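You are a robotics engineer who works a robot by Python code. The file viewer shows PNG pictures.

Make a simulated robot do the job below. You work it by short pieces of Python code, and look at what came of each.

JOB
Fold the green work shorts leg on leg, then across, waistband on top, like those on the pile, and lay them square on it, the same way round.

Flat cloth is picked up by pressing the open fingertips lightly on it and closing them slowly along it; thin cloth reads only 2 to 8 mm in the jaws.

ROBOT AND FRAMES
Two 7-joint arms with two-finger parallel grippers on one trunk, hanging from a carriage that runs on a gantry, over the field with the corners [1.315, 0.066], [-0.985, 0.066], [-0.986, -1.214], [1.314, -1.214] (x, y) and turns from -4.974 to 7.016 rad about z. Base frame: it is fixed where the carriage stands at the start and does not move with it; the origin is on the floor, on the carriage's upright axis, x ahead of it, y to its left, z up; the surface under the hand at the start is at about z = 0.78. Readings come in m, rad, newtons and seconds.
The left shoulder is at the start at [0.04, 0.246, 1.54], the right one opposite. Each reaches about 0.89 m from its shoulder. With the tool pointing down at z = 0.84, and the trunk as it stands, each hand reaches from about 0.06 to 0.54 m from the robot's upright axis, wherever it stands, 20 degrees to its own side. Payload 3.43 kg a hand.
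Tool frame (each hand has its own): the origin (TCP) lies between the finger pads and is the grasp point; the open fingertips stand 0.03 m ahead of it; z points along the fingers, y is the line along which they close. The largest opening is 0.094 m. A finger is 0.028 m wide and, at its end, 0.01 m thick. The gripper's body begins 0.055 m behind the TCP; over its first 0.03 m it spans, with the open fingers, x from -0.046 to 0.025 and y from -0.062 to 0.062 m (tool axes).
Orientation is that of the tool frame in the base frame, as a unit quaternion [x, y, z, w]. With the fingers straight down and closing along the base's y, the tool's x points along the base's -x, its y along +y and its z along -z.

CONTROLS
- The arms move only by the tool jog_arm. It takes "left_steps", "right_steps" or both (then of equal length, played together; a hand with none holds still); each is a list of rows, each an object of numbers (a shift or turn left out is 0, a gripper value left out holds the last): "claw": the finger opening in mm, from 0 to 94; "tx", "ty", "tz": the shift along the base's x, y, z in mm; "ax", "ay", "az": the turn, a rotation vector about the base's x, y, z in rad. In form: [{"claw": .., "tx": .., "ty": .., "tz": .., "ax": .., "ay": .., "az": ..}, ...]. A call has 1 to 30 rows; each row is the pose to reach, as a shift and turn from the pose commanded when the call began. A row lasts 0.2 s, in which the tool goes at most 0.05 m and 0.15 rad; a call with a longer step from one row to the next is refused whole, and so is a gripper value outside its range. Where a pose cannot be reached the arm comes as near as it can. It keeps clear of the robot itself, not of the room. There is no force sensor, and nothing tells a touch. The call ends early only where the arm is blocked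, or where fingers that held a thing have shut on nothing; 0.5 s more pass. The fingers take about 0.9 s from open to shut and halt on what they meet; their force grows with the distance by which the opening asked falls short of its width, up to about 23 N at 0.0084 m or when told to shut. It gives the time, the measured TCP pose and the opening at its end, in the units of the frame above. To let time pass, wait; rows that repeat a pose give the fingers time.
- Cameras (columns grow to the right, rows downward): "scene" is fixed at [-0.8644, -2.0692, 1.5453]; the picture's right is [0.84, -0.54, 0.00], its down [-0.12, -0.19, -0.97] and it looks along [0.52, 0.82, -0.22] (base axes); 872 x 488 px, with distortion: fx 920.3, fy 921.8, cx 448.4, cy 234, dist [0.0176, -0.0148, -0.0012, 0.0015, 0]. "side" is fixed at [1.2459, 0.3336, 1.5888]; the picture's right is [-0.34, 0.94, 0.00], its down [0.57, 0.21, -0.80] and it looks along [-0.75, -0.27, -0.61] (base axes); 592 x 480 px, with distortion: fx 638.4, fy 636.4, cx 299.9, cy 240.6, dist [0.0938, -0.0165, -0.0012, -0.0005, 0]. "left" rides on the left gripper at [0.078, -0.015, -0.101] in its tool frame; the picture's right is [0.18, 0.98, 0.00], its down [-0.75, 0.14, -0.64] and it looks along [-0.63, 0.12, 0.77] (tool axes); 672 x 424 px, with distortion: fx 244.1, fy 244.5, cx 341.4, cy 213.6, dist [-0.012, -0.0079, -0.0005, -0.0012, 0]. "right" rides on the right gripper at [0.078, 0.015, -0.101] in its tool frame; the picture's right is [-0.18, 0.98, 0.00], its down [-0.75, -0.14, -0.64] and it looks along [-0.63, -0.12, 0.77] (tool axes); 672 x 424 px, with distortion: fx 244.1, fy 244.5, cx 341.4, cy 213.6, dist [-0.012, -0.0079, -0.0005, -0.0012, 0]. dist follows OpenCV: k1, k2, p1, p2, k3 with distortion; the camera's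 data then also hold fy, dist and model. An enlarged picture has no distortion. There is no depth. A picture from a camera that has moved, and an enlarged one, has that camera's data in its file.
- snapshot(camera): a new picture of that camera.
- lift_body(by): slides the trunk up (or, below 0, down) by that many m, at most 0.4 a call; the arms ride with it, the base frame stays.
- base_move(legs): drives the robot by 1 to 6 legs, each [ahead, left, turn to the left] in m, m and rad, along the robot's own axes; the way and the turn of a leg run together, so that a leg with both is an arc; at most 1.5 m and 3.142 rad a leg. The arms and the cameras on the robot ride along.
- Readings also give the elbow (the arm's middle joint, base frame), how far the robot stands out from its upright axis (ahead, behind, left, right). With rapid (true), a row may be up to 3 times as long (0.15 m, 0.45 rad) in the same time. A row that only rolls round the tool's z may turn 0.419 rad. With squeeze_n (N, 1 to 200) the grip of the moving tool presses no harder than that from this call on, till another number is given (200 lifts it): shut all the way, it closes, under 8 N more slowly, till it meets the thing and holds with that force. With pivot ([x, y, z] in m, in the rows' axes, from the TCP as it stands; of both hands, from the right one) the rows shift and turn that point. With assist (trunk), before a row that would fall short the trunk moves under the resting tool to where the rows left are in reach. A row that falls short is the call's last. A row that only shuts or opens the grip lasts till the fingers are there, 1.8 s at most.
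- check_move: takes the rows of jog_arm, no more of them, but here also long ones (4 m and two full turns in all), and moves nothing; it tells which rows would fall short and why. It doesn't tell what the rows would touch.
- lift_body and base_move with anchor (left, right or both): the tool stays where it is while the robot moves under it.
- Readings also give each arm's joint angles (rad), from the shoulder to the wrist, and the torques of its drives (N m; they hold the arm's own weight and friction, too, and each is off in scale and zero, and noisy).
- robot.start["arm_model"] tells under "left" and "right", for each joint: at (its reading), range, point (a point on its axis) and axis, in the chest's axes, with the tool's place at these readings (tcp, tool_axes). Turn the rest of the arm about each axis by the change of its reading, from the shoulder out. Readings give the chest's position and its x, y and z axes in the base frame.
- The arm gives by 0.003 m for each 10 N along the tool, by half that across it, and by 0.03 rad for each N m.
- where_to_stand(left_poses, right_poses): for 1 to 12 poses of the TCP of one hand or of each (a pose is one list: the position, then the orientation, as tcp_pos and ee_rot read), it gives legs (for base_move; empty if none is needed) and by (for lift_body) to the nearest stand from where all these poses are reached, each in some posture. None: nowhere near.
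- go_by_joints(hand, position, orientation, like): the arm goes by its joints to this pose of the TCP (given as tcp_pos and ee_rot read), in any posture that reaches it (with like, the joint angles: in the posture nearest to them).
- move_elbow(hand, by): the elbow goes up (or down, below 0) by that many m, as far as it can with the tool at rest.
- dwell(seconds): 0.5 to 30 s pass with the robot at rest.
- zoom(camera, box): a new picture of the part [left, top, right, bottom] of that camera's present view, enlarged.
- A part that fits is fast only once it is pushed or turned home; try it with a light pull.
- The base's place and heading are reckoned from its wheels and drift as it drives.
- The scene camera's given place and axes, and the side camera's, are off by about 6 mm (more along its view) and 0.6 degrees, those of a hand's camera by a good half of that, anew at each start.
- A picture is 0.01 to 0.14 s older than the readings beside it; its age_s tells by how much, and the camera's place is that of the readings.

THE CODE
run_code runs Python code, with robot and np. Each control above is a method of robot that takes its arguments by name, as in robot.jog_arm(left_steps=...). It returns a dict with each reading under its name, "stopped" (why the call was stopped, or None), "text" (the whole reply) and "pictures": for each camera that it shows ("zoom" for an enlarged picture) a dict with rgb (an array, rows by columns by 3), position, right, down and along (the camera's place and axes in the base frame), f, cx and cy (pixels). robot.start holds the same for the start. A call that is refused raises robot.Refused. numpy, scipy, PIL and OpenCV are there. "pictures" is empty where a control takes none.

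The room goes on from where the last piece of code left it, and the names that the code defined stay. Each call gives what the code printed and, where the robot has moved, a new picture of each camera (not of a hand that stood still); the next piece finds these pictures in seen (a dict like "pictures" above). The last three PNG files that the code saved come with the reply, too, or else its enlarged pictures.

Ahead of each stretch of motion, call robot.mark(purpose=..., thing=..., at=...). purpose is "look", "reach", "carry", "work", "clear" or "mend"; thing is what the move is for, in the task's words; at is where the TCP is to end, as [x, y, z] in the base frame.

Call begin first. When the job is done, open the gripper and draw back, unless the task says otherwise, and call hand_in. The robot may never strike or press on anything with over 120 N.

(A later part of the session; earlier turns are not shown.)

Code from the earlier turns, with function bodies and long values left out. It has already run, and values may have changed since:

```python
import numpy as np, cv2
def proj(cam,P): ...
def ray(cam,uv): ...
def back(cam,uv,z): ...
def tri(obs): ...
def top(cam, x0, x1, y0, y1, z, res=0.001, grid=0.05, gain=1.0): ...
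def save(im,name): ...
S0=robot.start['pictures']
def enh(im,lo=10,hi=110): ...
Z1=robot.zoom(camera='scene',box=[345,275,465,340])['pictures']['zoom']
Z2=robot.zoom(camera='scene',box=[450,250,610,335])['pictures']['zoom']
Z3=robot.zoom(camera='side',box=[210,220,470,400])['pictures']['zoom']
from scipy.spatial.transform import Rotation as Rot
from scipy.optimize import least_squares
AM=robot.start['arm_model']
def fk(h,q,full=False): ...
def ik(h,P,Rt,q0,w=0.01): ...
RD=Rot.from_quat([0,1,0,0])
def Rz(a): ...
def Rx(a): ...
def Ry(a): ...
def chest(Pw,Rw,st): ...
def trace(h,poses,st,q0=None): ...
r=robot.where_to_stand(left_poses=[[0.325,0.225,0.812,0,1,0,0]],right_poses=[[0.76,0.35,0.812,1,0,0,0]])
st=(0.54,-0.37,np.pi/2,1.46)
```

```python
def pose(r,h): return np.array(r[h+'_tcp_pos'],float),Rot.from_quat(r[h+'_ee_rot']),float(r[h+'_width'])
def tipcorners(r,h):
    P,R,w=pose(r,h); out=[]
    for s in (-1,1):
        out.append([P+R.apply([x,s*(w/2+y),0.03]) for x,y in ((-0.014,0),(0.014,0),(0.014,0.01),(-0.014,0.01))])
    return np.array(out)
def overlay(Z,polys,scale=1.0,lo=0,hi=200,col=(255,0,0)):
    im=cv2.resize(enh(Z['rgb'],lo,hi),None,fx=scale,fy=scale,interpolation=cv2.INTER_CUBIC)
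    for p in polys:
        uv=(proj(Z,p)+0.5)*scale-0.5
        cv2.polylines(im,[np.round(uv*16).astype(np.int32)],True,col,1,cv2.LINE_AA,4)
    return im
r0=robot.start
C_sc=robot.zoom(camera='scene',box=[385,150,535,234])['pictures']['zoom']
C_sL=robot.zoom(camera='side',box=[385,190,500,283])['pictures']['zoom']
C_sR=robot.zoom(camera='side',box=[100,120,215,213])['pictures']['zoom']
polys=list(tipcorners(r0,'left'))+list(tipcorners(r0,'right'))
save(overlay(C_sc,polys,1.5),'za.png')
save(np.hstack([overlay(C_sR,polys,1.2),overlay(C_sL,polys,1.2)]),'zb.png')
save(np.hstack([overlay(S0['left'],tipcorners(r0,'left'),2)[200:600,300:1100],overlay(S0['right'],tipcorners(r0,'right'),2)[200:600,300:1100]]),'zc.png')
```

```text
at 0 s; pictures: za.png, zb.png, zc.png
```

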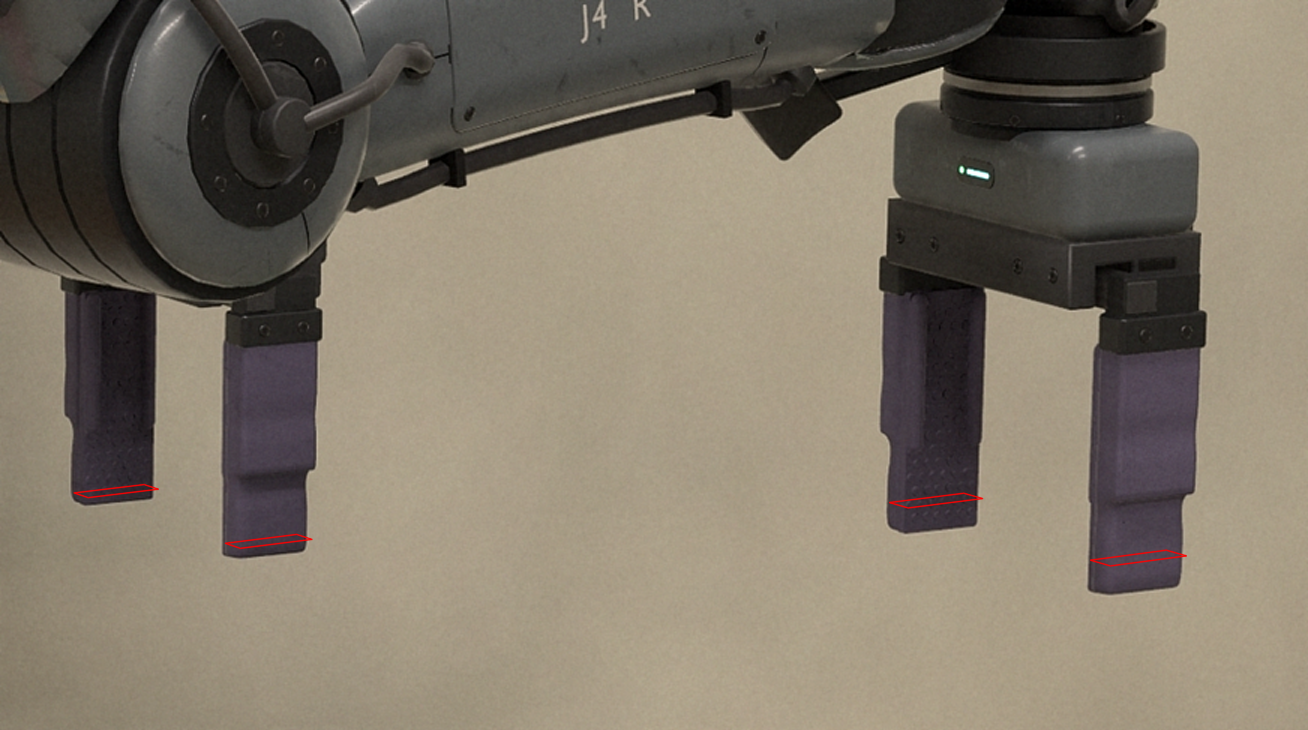

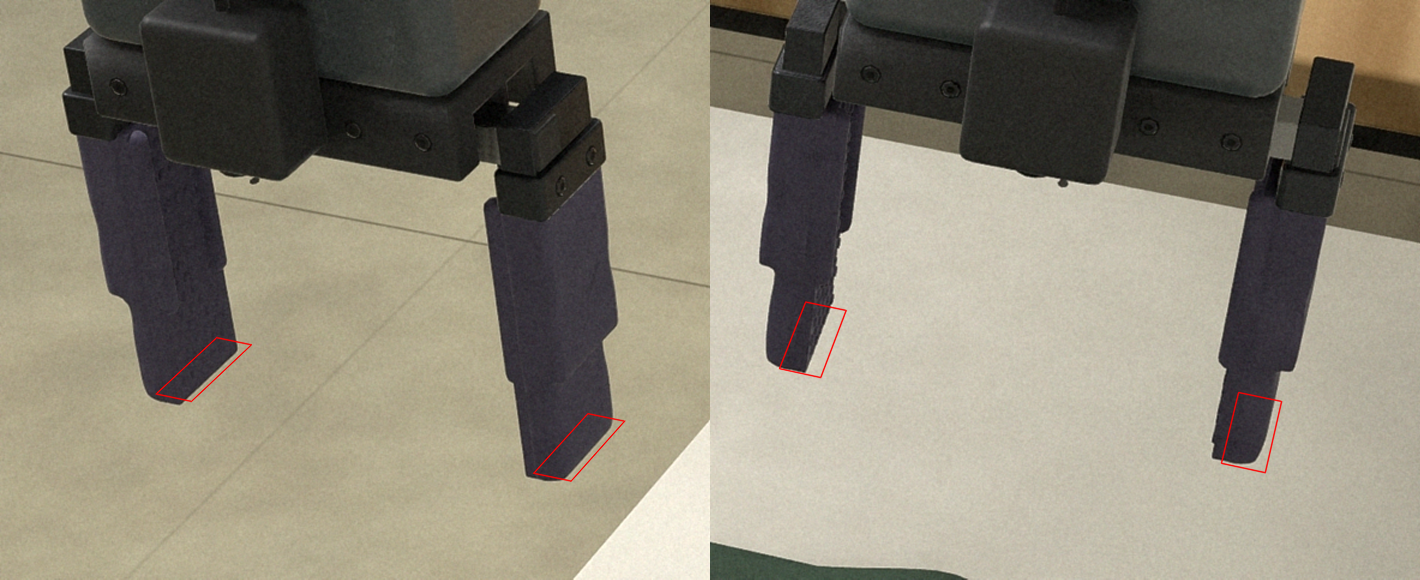

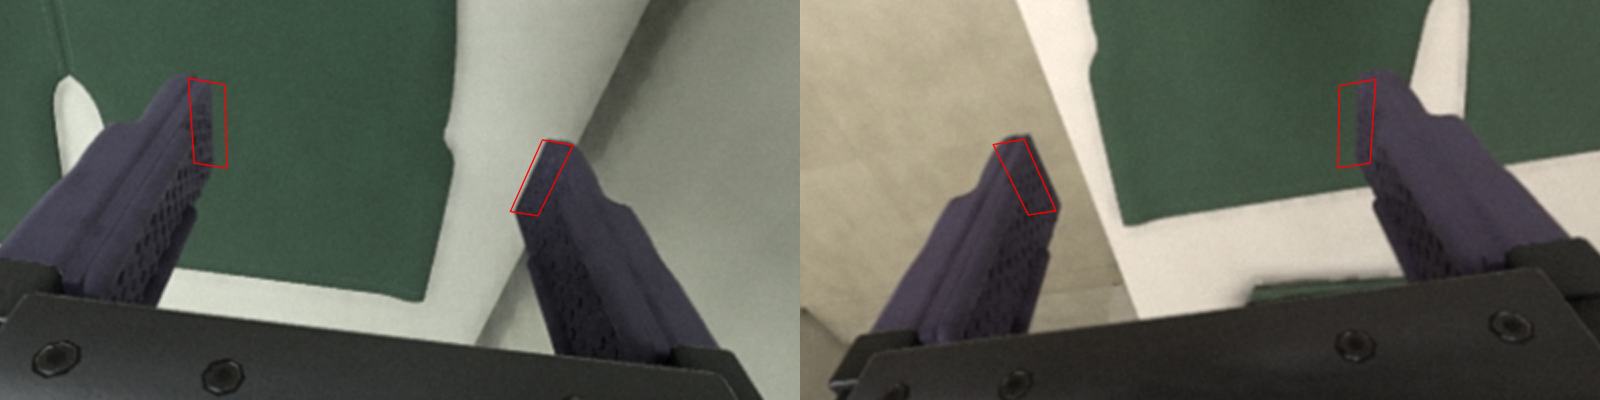

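```python
# keep sharp start pictures of the table for later calibration
K0={}
K0['sc_a']=robot.zoom(camera='scene',box=[240,255,400,345])['pictures']['zoom']
K0['sc_b']=robot.zoom(camera='scene',box=[320,310,480,400])['pictures']['zoom']
K0['sc_c']=robot.zoom(camera='scene',box=[560,220,780,343])['pictures']['zoom']
K0['si_a']=robot.zoom(camera='side',box=[0,160,400,480])['pictures']['zoom']
K0['l_a']=robot.zoom(camera='left',box=[100,100,460,327])['pictures']['zoom']
K0['r_a']=robot.zoom(camera='right',box=[190,60,550,287])['pictures']['zoom']
def show(r,keys=('left_tcp_pos','left_ee_rot','left_width','right_tcp_pos','right_ee_rot','right_width','robot x, y, heading','chest position','stopped','time')):
    for k in keys:
        v=r.get(k); print(k, np.round(v,4).tolist() if v is not None and not isinstance(v,str) else v)
robot.mark(purpose='reach',thing='wall-side edge of the green work shorts (waist and hem corners)',at=[0.76,0.35,0.812])
r=robot.base_move(legs=[[0.286,-0.558,1.5718]])
print(r['text'])
if r['stopped'] is None and abs(r['robot x, y, heading'][0]-0.54)<0.03:
    r=robot.lift_body(by=-0.08); print(r['text'])
```

```text
time: 4.3
left_tcp_pos: [0.2864, 0.3045, 1.0351]
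left_ee_rot: [-0.701, 0.713, 0.0, 0.0]
left_width: 0.0941
left_joint angles: [0.15, 0.014, 0.038, 1.55, 0.058, -1.702, -0.096]
left_joint torques: [20.12, 1.21, -1.33, 5.19, -0.36, -0.06, -0.02]
left_elbow: [0.299, -0.057, 1.209]
right_tcp_pos: [0.7003, 0.3536, 1.0947]
right_ee_rot: [-0.701, 0.713, -0.001, -0.001]
right_width: 0.0941
right_joint angles: [0.363, -0.068, -0.208, 1.426, 0.049, -1.796, 0.171]
right_joint torques: [16.8, -3.72, -0.09, 8.13, -0.02, -0.03, 0.15]
right_elbow: [0.768, 0.001, 1.235]
trunk travel left (down, up): [-0.693, 0.088]
robot x, y, heading: [0.5439, -0.1819, 1.548]
stands out: [0.59, 0.09, 0.33, 0.31]
chest position: [0.5481, -0.1834, 1.5397]
chest axes: [[0.0179, 0.9998, -0.0001], [-0.9998, 0.0179, 0.0001], [0.0001, 0.0001, 1.0]]
cut short: leg 1
time: 5.8
left_tcp_pos: [0.2865, 0.3049, 0.9557]
left_ee_rot: [-0.701, 0.713, 0.0, 0.0]
left_width: 0.0941
left_joint angles: [0.15, 0.012, 0.04, 1.552, 0.049, -1.703, -0.091]
left_joint torques: [19.59, 0.58, -1.21, 5.27, -0.32, 0.09, -0.08]
left_elbow: [0.299, -0.057, 1.129]
right_tcp_pos: [0.7005, 0.3538, 1.0155]
right_ee_rot: [-0.701, 0.713, 0.0, 0.0]
right_width: 0.0941
right_joint angles: [0.363, -0.066, -0.211, 1.428, 0.061, -1.798, 0.162]
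right_joint torques: [16.63, -2.87, -0.12, 7.6, -0.02, 0.03, 0.11]
right_elbow: [0.769, 0.001, 1.155]
trunk travel left (down, up): [-0.613, 0.168]
robot x, y, heading: [0.5441, -0.1818, 1.548]
stands out: [0.59, 0.09, 0.33, 0.31]
chest position: [0.5485, -0.1831, 1.4597]
chest axes: [[0.0178, 0.9998, 0.0001], [-0.9998, 0.0178, 0.0], [0.0, -0.0001, 1.0]]
at 6 s; pictures: scene, right, left, side, 019_zoom.png, 020_zoom.png, 021_zoom.png
```

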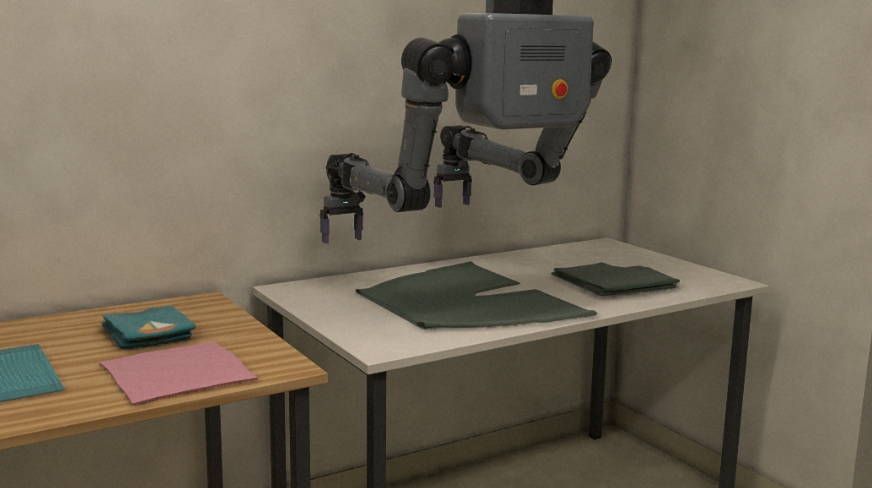

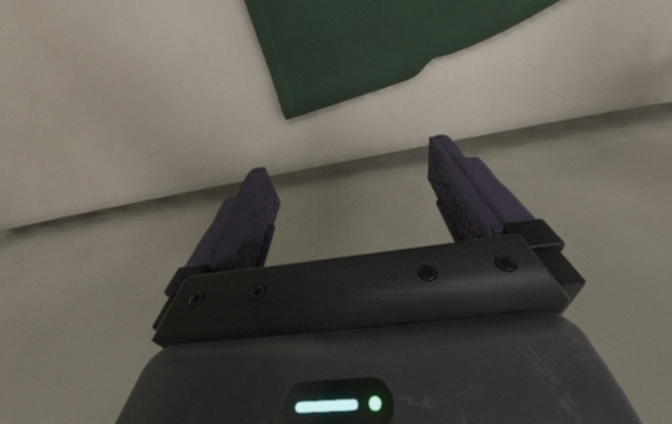

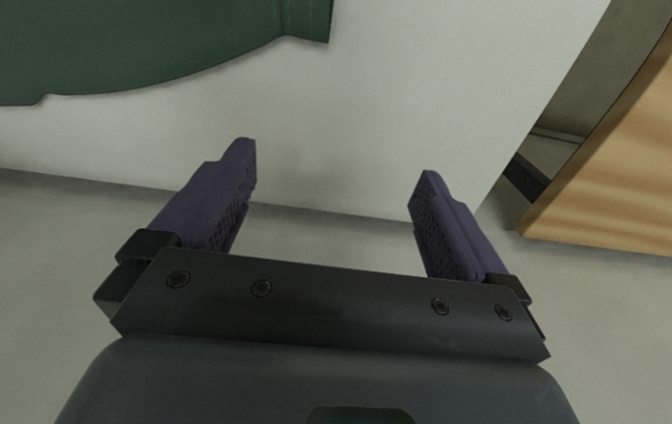

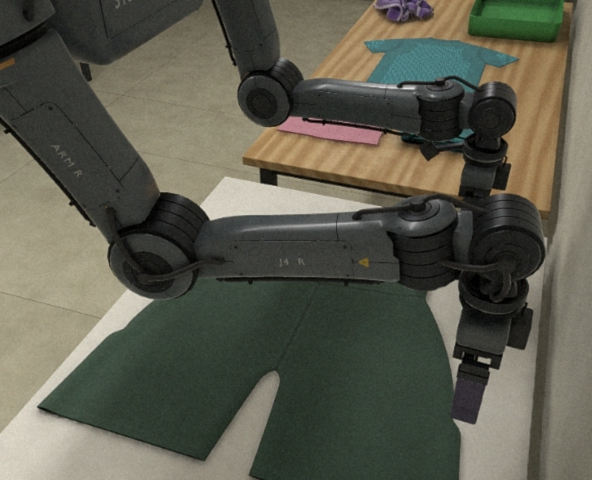

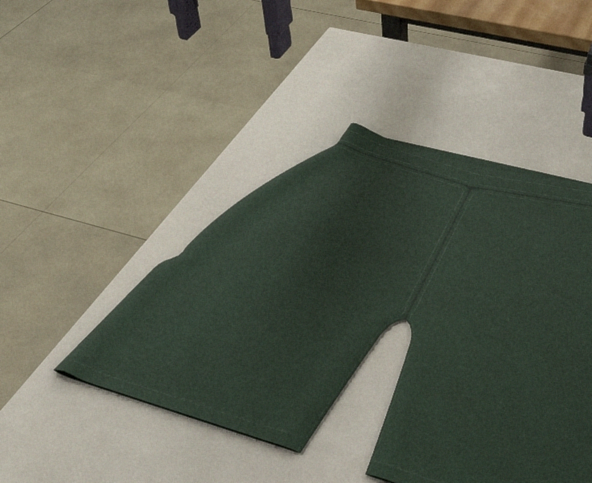

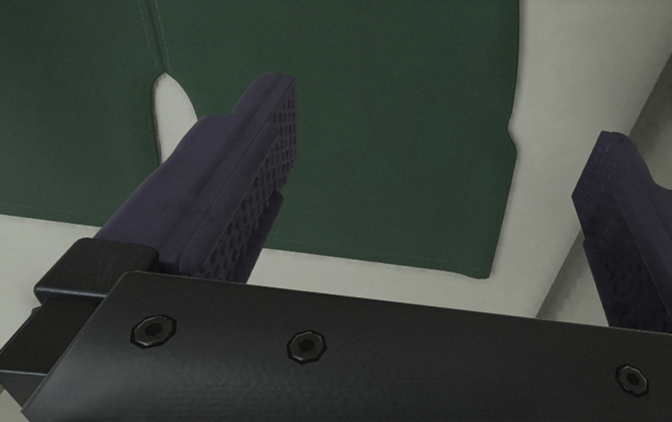

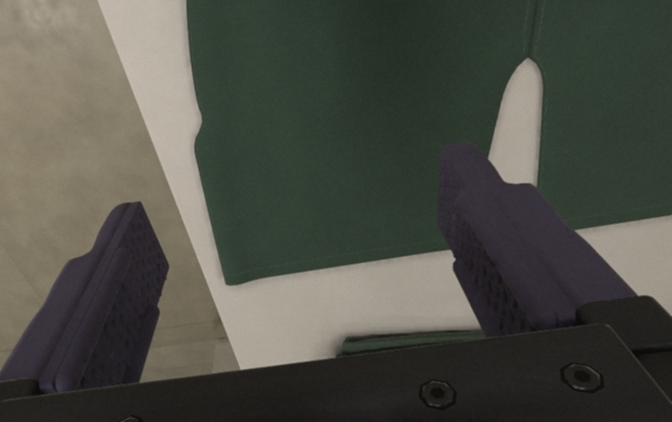

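```python
r1=r; S1=dict(seen)
K1={}
K1['l']=robot.zoom(camera='left',box=[200,0,400,126])['pictures']['zoom']
K1['r']=robot.zoom(camera='right',box=[220,10,460,161])['pictures']['zoom']
K1['sc']=robot.zoom(camera='scene',box=[310,160,485,258])['pictures']['zoom']
K1['si']=robot.zoom(camera='side',box=[420,330,550,435])['pictures']['zoom']
a=top(S1['left'],0.0,0.7,0.15,0.55,0.785,res=0.0006);b=top(S1['right'],0.45,1.15,0.15,0.55,0.785,res=0.0006)
save(np.vstack([a,b]),'za.png')
polys=list(tipcorners(r1,'left'))+list(tipcorners(r1,'right'))
save(overlay(K1['sc'],polys,1.5),'zb.png')
save(overlay(K1['si'],polys,1.2),'zc.png')
```

```text
at 6 s; pictures: za.png, zb.png, zc.png
```

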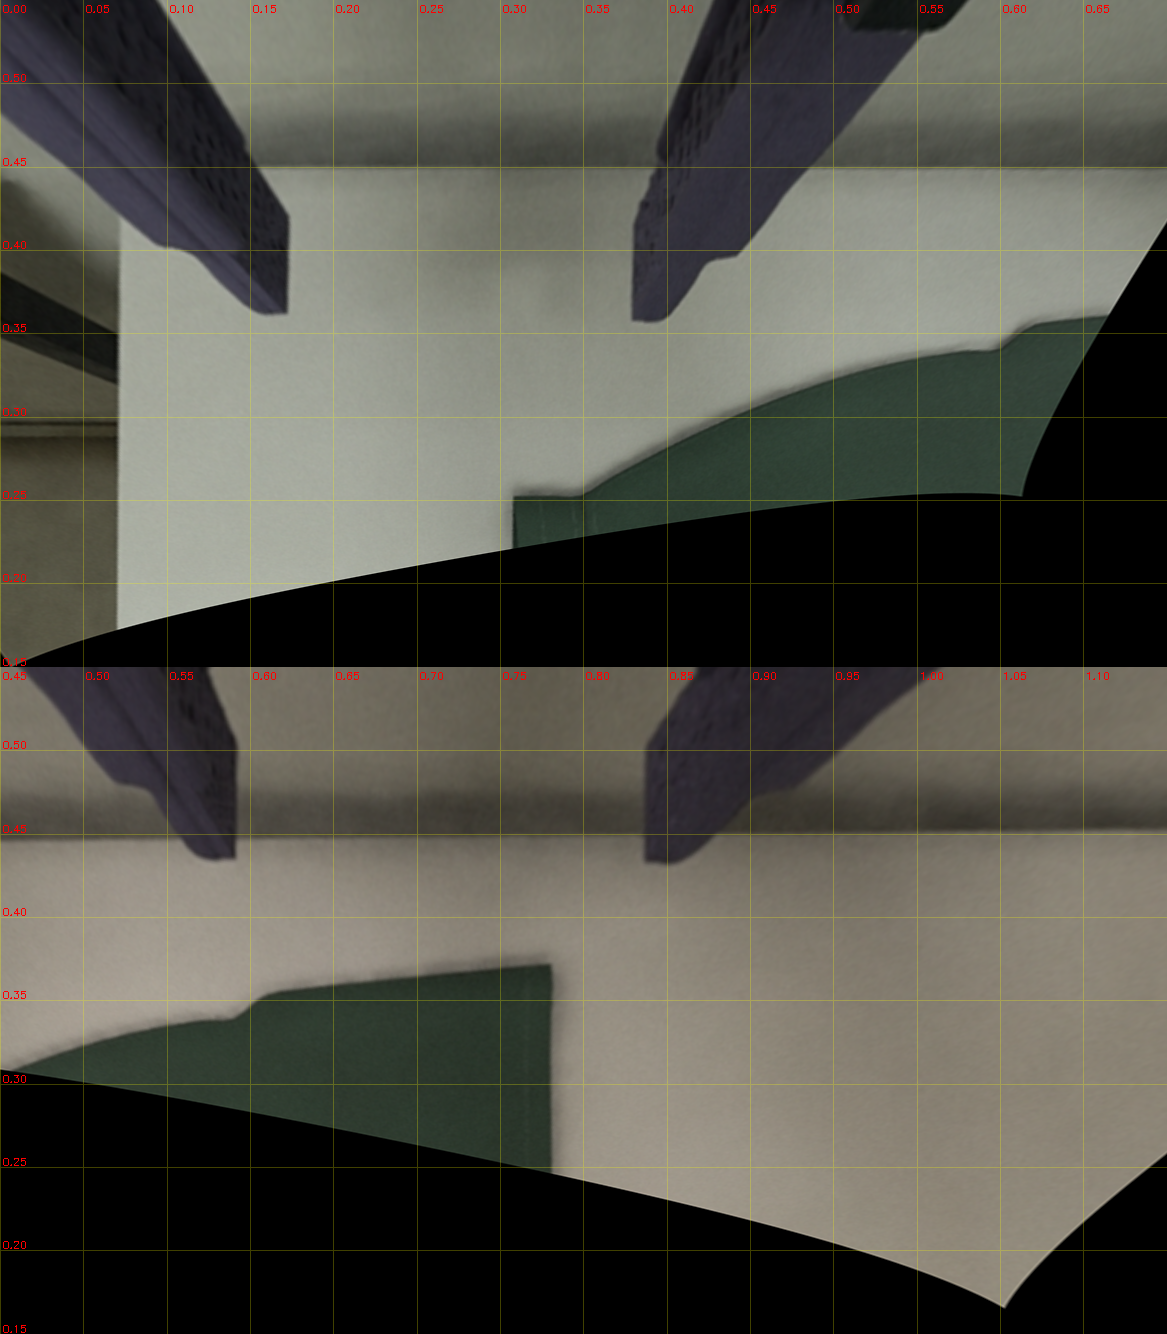

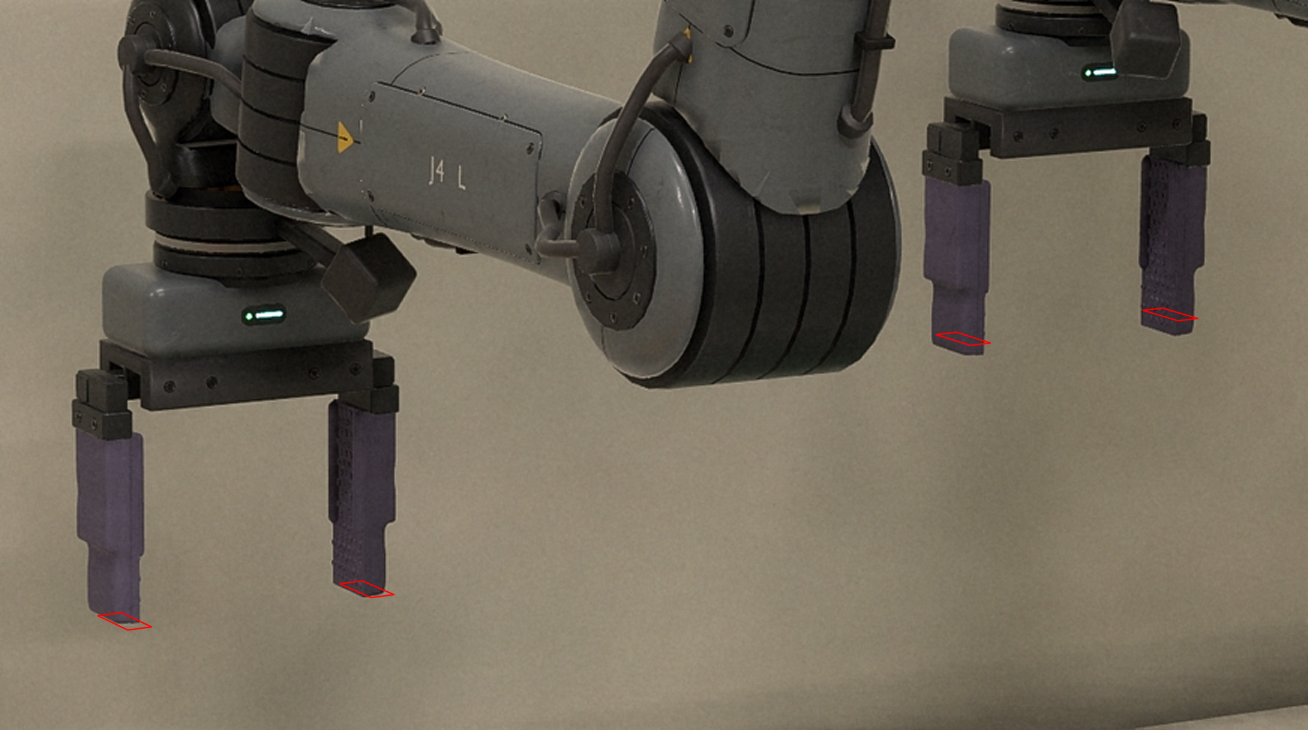

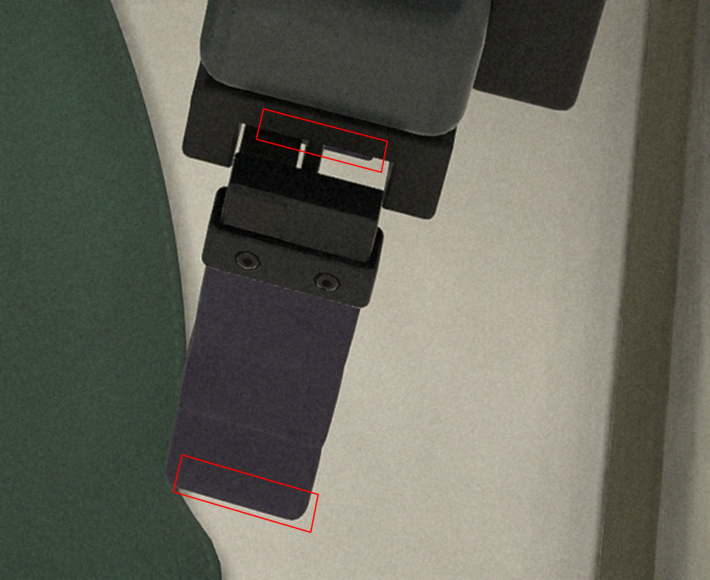

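```python
from scipy.spatial.transform import Slerp
cmd={}
def sync(r,hs=('left','right')):
    for h in hs:
        P,R,w=pose(r,h); cmd[h]=[P,R,cmd[h][2] if h in cmd else w*1000]
sync(r1)
def mkrows(h,seq):
    P0,R0,_=cmd[h]; rows=[]
    for P,R,c in seq:
        d=(np.asarray(P)-P0)*1000; a=(R*R0.inv()).as_rotvec()
        row=dict(tx=float(d[0]),ty=float(d[1]),tz=float(d[2]),ax=float(a[0]),ay=float(a[1]),az=float(a[2]))
        if c is not None: row['claw']=float(np.clip(c,0,94))
        rows.append(row)
    return rows
def args(L,Rr):
    k={}
    if L is not None: k['left_steps']=mkrows('left',L)
    if Rr is not None: k['right_steps']=mkrows('right',Rr)
    return k
def chk(L=None,Rr=None):
    t=robot.check_move(**args(L,Rr))['text']; print(t); return t
def go(L=None,Rr=None,**kw):
    global r
    r=robot.jog_arm(**args(L,Rr),**kw)
    for h,s in (('left',L),('right',Rr)):
        if s is not None:
            cs=[c for _,_,c in s if c is not None]
            cmd[h]=[np.array(s[-1][0],float),s[-1][1],cs[-1] if cs else cmd[h][2]]
    rep(r)
    return r
def rep(r):
    print('t',r['time'],'stopped',r['stopped'],'chest',np.round(r['chest position'],4))
    for h in ('left','right'):
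        P,R,w=pose(r,h)
        print(h,np.round(P,4),'err mm',np.round((P-cmd[h][0])*1000,1),'rot err',np.round((R*cmd[h][1].inv()).as_rotvec(),3),'w',round(w*1000,1))
        print('   q',np.round(r[h+'_joint angles'],2),'tau',np.round(r[h+'_joint torques'],2))
    extra=[l for l in r['text'].split('\n') if not any(l.startswith(k) for k in ('time','left_','right_','trunk','robot x','stands','chest'))]
    if extra: print(extra)
def ease(n,a=0.6):
    t=np.arange(1,n+1)/n
    return (1-a)*t+a*(3*t**2-2*t**3)
def line(h,P,R,c,n,a=0.6,start=None):
    P0,R0,c0=start if start is not None else cmd[h]
    rv=(R*R0.inv()).as_rotvec()
    return [(P0+(np.array(P)-P0)*s,Rot.from_rotvec(rv*s)*R0,None if c is None else c0+(c-c0)*s) for s in ease(n,a)]
RL=RD; RR=Rz(np.pi)*RD
L=line('left',[0.328,0.234,0.85],RL,56,14,0.5); Rr=line('right',[0.759,0.352,0.85],RR,56,14,0.5)
t=chk(L,Rr)
```

```text
every row is in reach
at 6 s; pictures: scene, side
```

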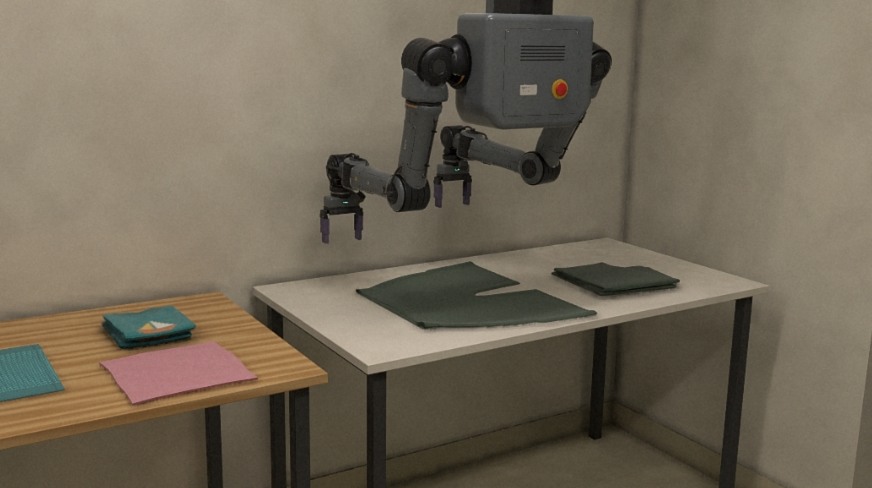

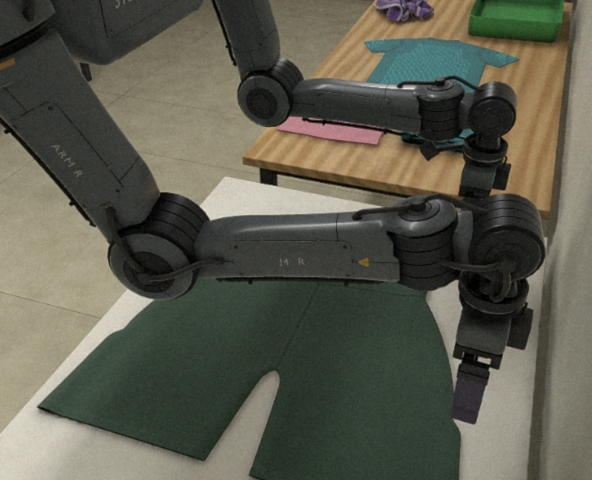

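```python
robot.mark(purpose='reach',thing='wall-side edge of the green work shorts (waist and hem corners)',at=[0.759,0.352,0.812])
r2=go(L,Rr)
```

```text
t 9.4 stopped None chest [ 0.5485 -0.1832  1.4597]
left [0.3286 0.2336 0.8494] err mm [ 0.6 -0.4 -0.6] rot err [-0.002  0.006 -0.006] w 54.9
   q [ 0.01  0.1  -0.05  1.42 -0.61 -1.4  -0.91] tau [14.48  1.98 -0.69  4.91 -0.2  -0.07  0.  ]
right [0.759  0.3522 0.8498] err mm [ 0.   0.2 -0.2] rot err [-0.    -0.006 -0.002] w 55.2
   q [ 0.48  0.1  -0.23  0.84 -0.6  -1.23 -0.85] tau [17.93  0.51  1.75  7.25  0.04 -0.08  0.18]
["left joints allow a turn about the tool's z of: [4.014, -3.142]", "right joints allow a turn about the tool's z of: [4.189, -4.014]"]
at 9 s; pictures: scene, right, left, side
```

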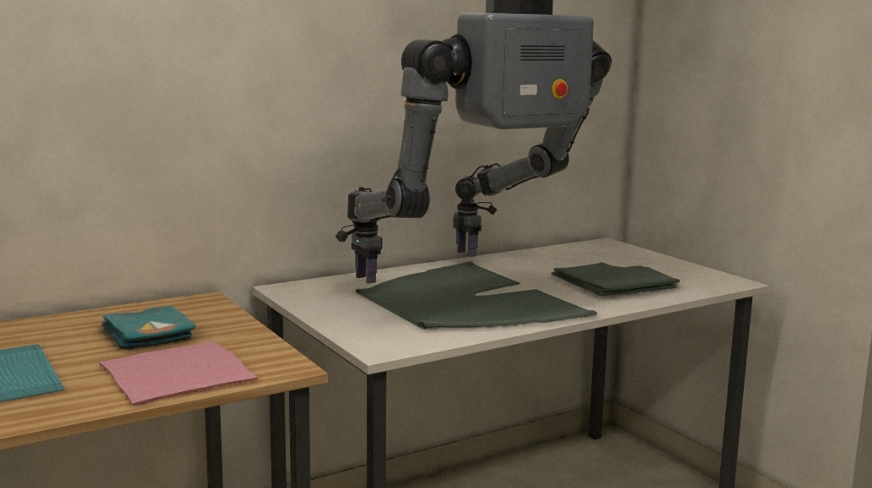

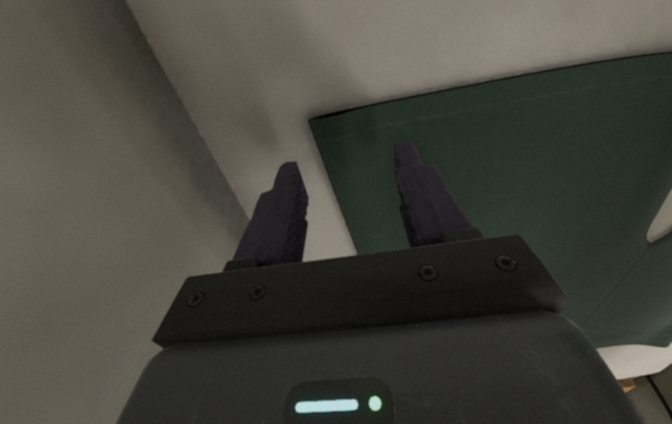

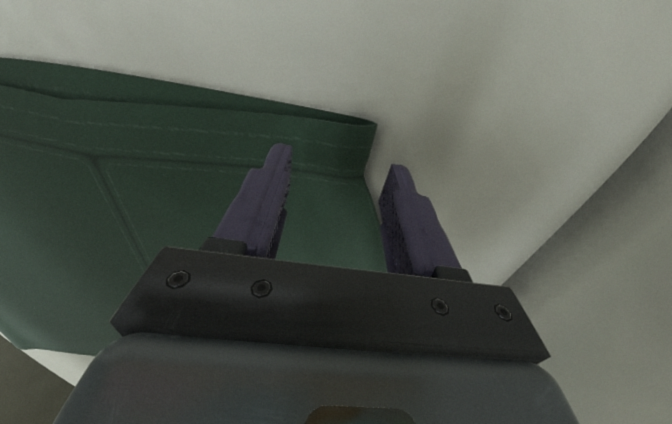

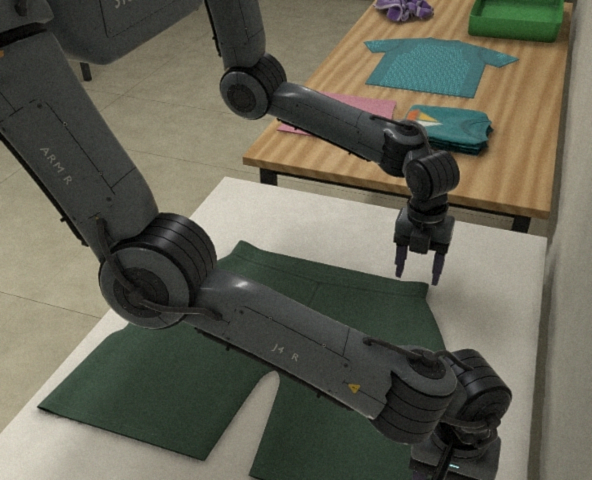

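```python
S2=dict(seen)
K2={}
K2['l']=robot.zoom(camera='left',box=[250,95,450,221])['pictures']['zoom']
K2['r']=robot.zoom(camera='right',box=[250,95,450,221])['pictures']['zoom']
K2['sc']=robot.zoom(camera='scene',box=[345,225,495,309])['pictures']['zoom']
K2['si']=robot.zoom(camera='side',box=[370,230,480,319])['pictures']['zoom']
polys=list(tipcorners(r2,'left'))+list(tipcorners(r2,'right'))
save(np.vstack([overlay(K2['l'],polys[:2],1.5,hi=150),overlay(K2['r'],polys[2:],1.5,hi=130)]),'za.png')
save(overlay(K2['sc'],polys,1.5),'zb.png')
save(overlay(K2['si'],polys,1.5),'zc.png')
```

```text
at 9 s; pictures: za.png, zb.png, zc.png
```

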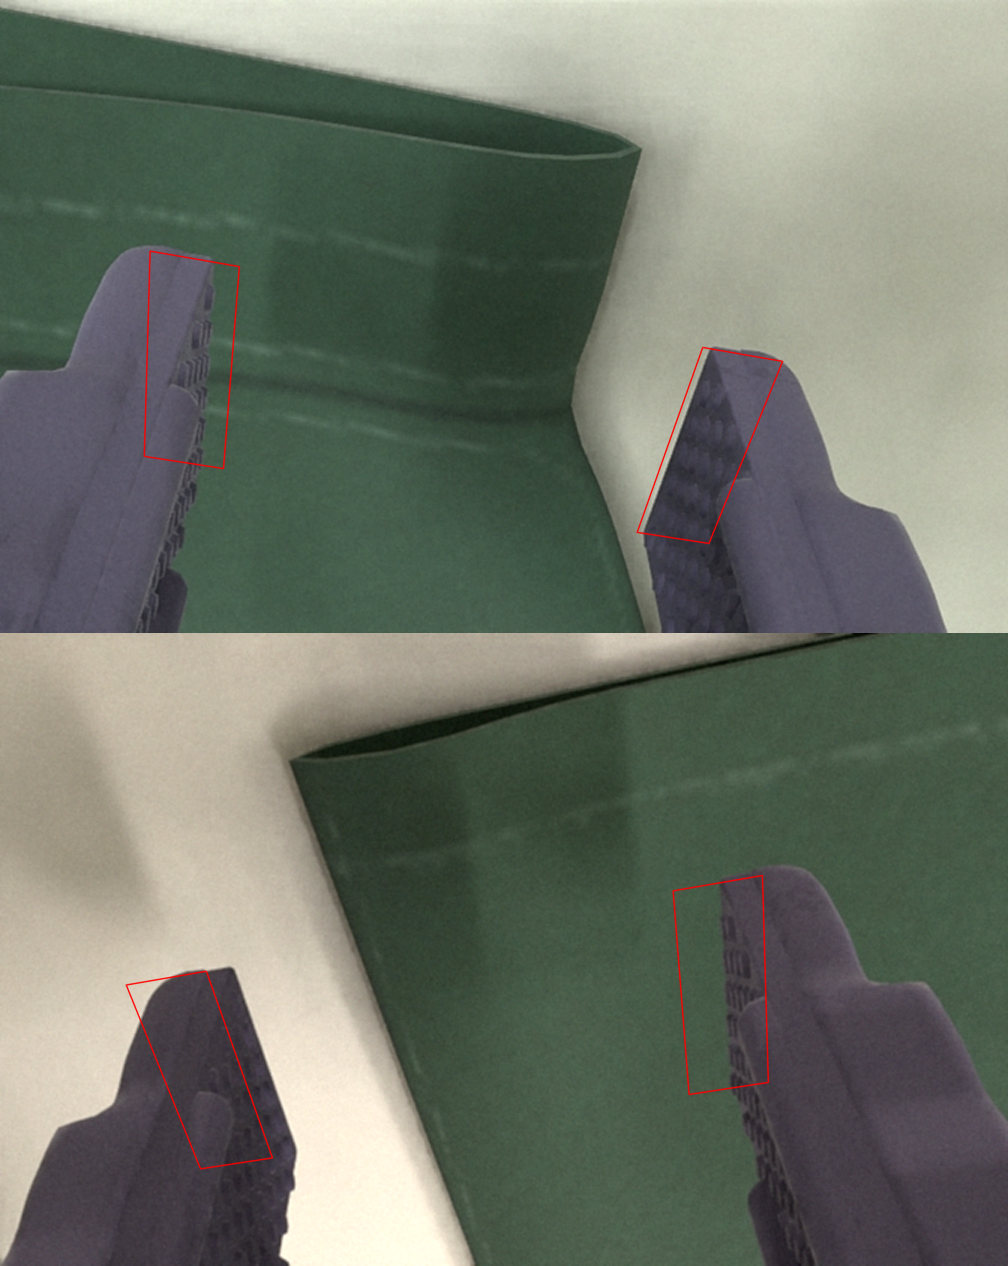

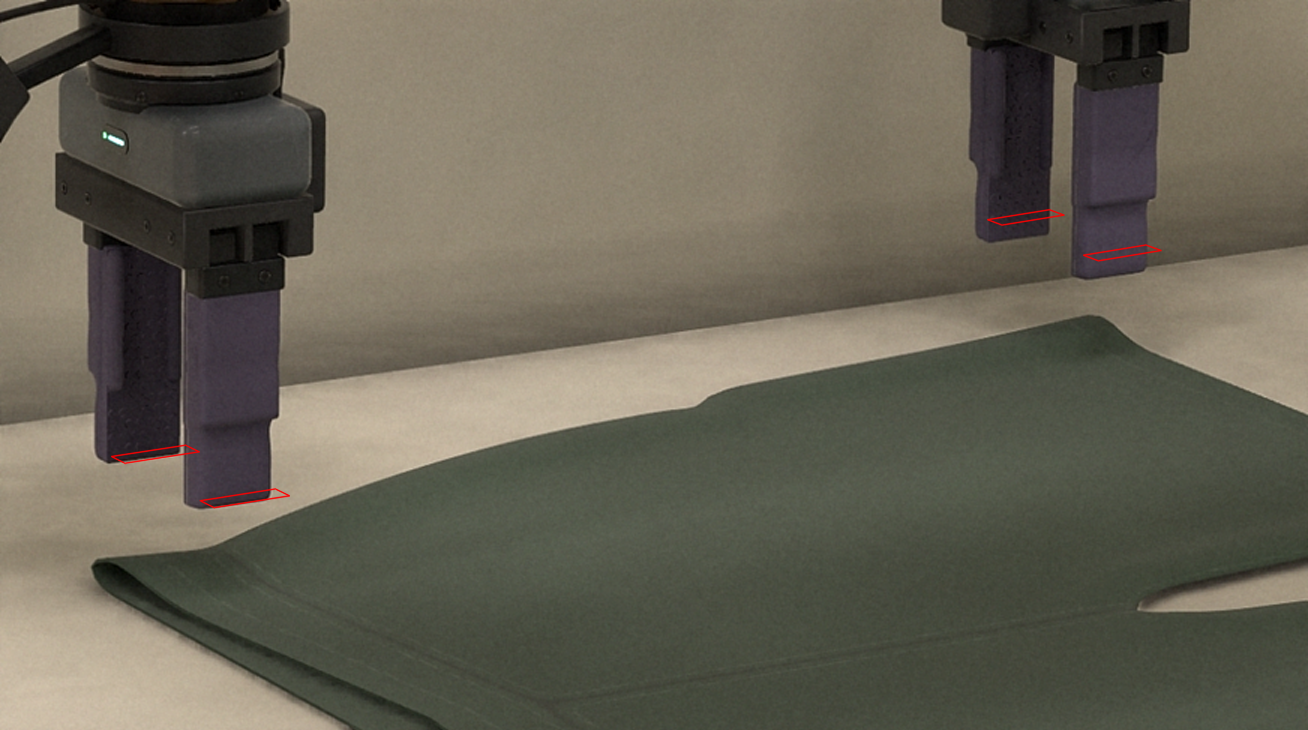

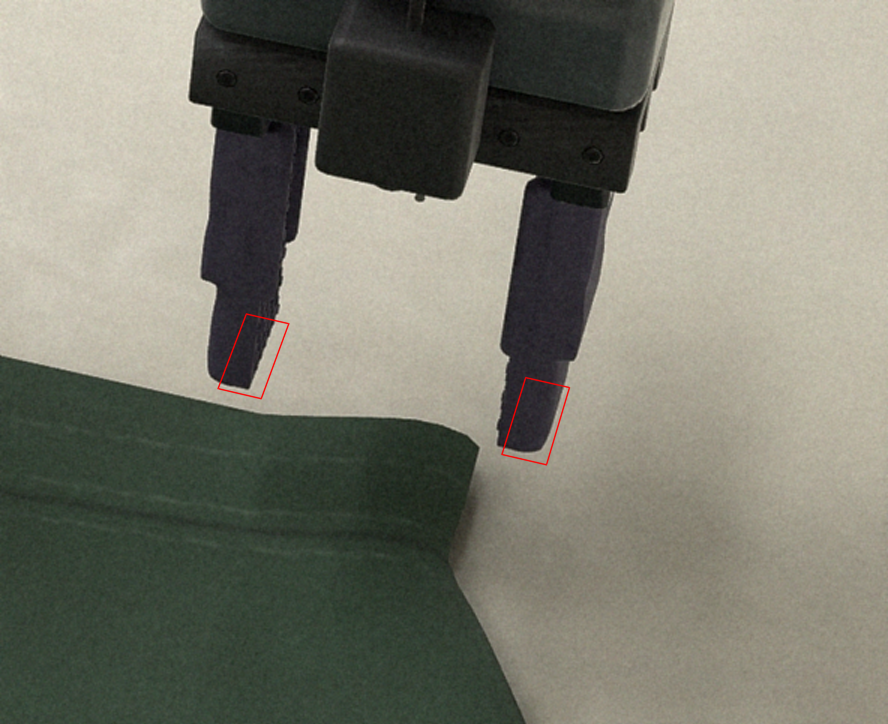

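```python
from scipy.ndimage import map_coordinates, gaussian_filter1d
def edgepts(cam,axis,val,rng,n=10,z=0.785,hw=0.012,sign=None,minpx=4):
    g=cam['rgb'].astype(float).mean(2); out=[]
    for t in np.linspace(rng[0],rng[1],n):
        f=lambda t,v:[t,v,z] if axis=='y' else [v,t,z]
        p=proj(cam,f(t,val))[0]; tg=proj(cam,f(t+0.002,val))[0]-p; tg/=np.linalg.norm(tg)
        nn=np.array([-tg[1],tg[0]]); o=proj(cam,f(t,val+hw))[0]-p
        if o@nn<0: nn=-nn
        W=max(abs(o@nn),minpx)
        if not(4<p[0]<g.shape[1]-5 and 4<p[1]<g.shape[0]-5): continue
        s=np.arange(-W,W,0.1)
        prof=np.mean([map_coordinates(g,[(p[1]+s*nn[1]+k*tg[1]),(p[0]+s*nn[0]+k*tg[0])],order=1,mode='nearest') for k in range(-4,5)],0)
        d=np.gradient(gaussian_filter1d(prof,6,mode='nearest'))*sign
        i=np.argmax(d)
        if 3<i<len(s)-4 and d[i]>0.25: out.append(p+s[i]*nn)
    return out
# observations: (camera name, epoch, cam, kind, data)
EO=[]
def addE(name,ep,cam,edge,rng,val=None,n=8,**k):
    axis,v,sg={'back':('y',0.451,-1),'front':('y',-0.281,1),'left':('x',0.071,1),'right':('x',1.38,-1)}[edge]
    pts=edgepts(cam,axis,v if val is None else val,rng,n,sign=sg,**k)
    print(name,ep,edge,len(pts),np.round([back(cam,p,0.785)[1 if axis=='y' else 0] for p in pts],4))
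    for p in pts: EO.append((name,ep,cam,edge,p))
addE('left',0,S0['left'],'back',(0.38,0.56)); addE('left',0,S0['left'],'back',(0.72,0.83),n=4); addE('left',0,S0['left'],'front',(0.75,1.05),-0.286)
addE('right',0,S0['right'],'back',(0.8,1.1)); addE('right',0,S0['right'],'front',(0.45,0.92),-0.278)
addE('left',1,S1['left'],'back',(0.18,0.37)); addE('left',1,S1['left'],'back',(0.51,0.67)); addE('left',1,S1['left'],'left',(0.19,0.40))
addE('right',1,S1['right'],'back',(0.61,0.82)); addE('right',1,S1['right'],'back',(0.93,1.14));addE('right',1,S1['right'],'back',(0.40,0.52),n=4)
addE('left',1,S2['left'],'back',(0.40,0.62)); addE('right',1,S2['right'],'back',(0.66,0.84))
addE('side',0,S0['side'],'back',(0.1,0.62)); addE('side',0,S0['side'],'front',(0.1,0.8)); addE('side',0,S0['side'],'left',(-0.25,0.1),hw=0.02); addE('side',0,S0['side'],'left',(0.37,0.43),n=3,hw=0.02)
for x,y in ((0.12,0.457),(0.3,0.447),(0.5,0.437),(0.7,0.42),(0.9,0.41),(1.1,0.397),(1.3,0.387)):
    addE('scene',0,S0['scene'],'back',(x-0.04,x+0.04),y,n=2,minpx=2.5)
for x,y in ((0.12,-0.302),(0.3,-0.308),(0.5,-0.315),(0.9,-0.326),(1.1,-0.332),(1.3,-0.338)):
    addE('scene',0,S0['scene'],'front',(x-0.04,x+0.04),y,n=2,minpx=2.5)
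addE('scene',0,S0['scene'],'left',(-0.25,0.4),0.054,minpx=2.5); addE('scene',0,S0['scene'],'right',(-0.28,0.33),1.378,minpx=3,hw=0.02)
save(np.vstack([overlay(K1['l'],[],1.5,hi=150),overlay(K1['r'],[],1.5,hi=130)]),'za.png')
save(np.vstack([overlay(K0['l_a'],[],1.5,hi=150),overlay(K0['r_a'],[],1.5,hi=150)]),'zb.png')
save(overlay(K0['si_a'],[],2,hi=150),'zc.png')
```

```text
left 0 back 8 [0.4517 0.4513 0.4513 0.451  0.4509 0.4508 0.4505 0.4504]
left 0 back 4 [0.4496 0.4493 0.4488 0.4485]
left 0 front 8 [-0.2853 -0.2855 -0.2858 -0.2859 -0.2858 -0.2862 -0.2862 -0.2862]
right 0 back 8 [0.4512 0.4514 0.4519 0.4516 0.4523 0.4526 0.4527 0.4535]
right 0 front 8 [-0.2791 -0.2787 -0.2783 -0.2779 -0.2774 -0.2773 -0.2768 -0.2763]
left 1 back 8 [0.4496 0.4495 0.4496 0.4496 0.4495 0.4494 0.4495 0.4494]
left 1 back 8 [0.4492 0.4492 0.4491 0.4494 0.4492 0.4489 0.4492 0.449 ]
left 1 left 8 [0.0701 0.0703 0.0706 0.0707 0.0709 0.0709 0.0713 0.0717]
right 1 back 8 [0.447  0.4474 0.4478 0.4481 0.4483 0.4488 0.4487 0.4493]
right 1 back 8 [0.4502 0.4505 0.4508 0.4515 0.4515 0.4518 0.4523 0.4523]
right 1 back 4 [0.4456 0.4458 0.4462 0.4467]
left 1 back 3 [0.4492 0.4489 0.4486]
right 1 back 7 [0.4604 0.4462 0.4462 0.4465 0.4471 0.447  0.4475]
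side 0 back 8 [0.4499 0.4495 0.4502 0.4505 0.4507 0.4507 0.4511 0.4513]
side 0 front 8 [-0.2817 -0.2811 -0.2807 -0.2804 -0.28   -0.2798 -0.2791 -0.2786]
side 0 left 8 [0.0746 0.074  0.073  0.0732 0.073  0.0728 0.0721 0.0719]
side 0 left 3 [0.0703 0.0691 0.0696]
scene 0 back 2 [0.4626 0.4574]
scene 0 back 2 [0.4506 0.4453]
scene 0 back 2 [0.4385 0.433 ]
scene 0 back 2 [0.4249 0.4193]
scene 0 back 2 [0.4139 0.4069]
scene 0 back 2 [0.3998 0.3963]
scene 0 back 2 [0.3874 0.3826]
scene 0 front 2 [-0.2995 -0.3036]
scene 0 front 2 [-0.3078 -0.3115]
scene 0 front 2 [-0.316  -0.3192]
scene 0 front 2 [-0.3345 -0.3374]
scene 0 front 2 [-0.3429 -0.3445]
scene 0 front 2 [-0.35   -0.3524]
scene 0 left 8 [0.0485 0.0491 0.0512 0.0527 0.0543 0.056  0.0568 0.0582]
scene 0 right 8 [1.3661 1.3687 1.3724 1.3753 1.3784 1.3816 1.3849 1.3862]
at 9 s; pictures: za.png, zb.png, zc.png
```

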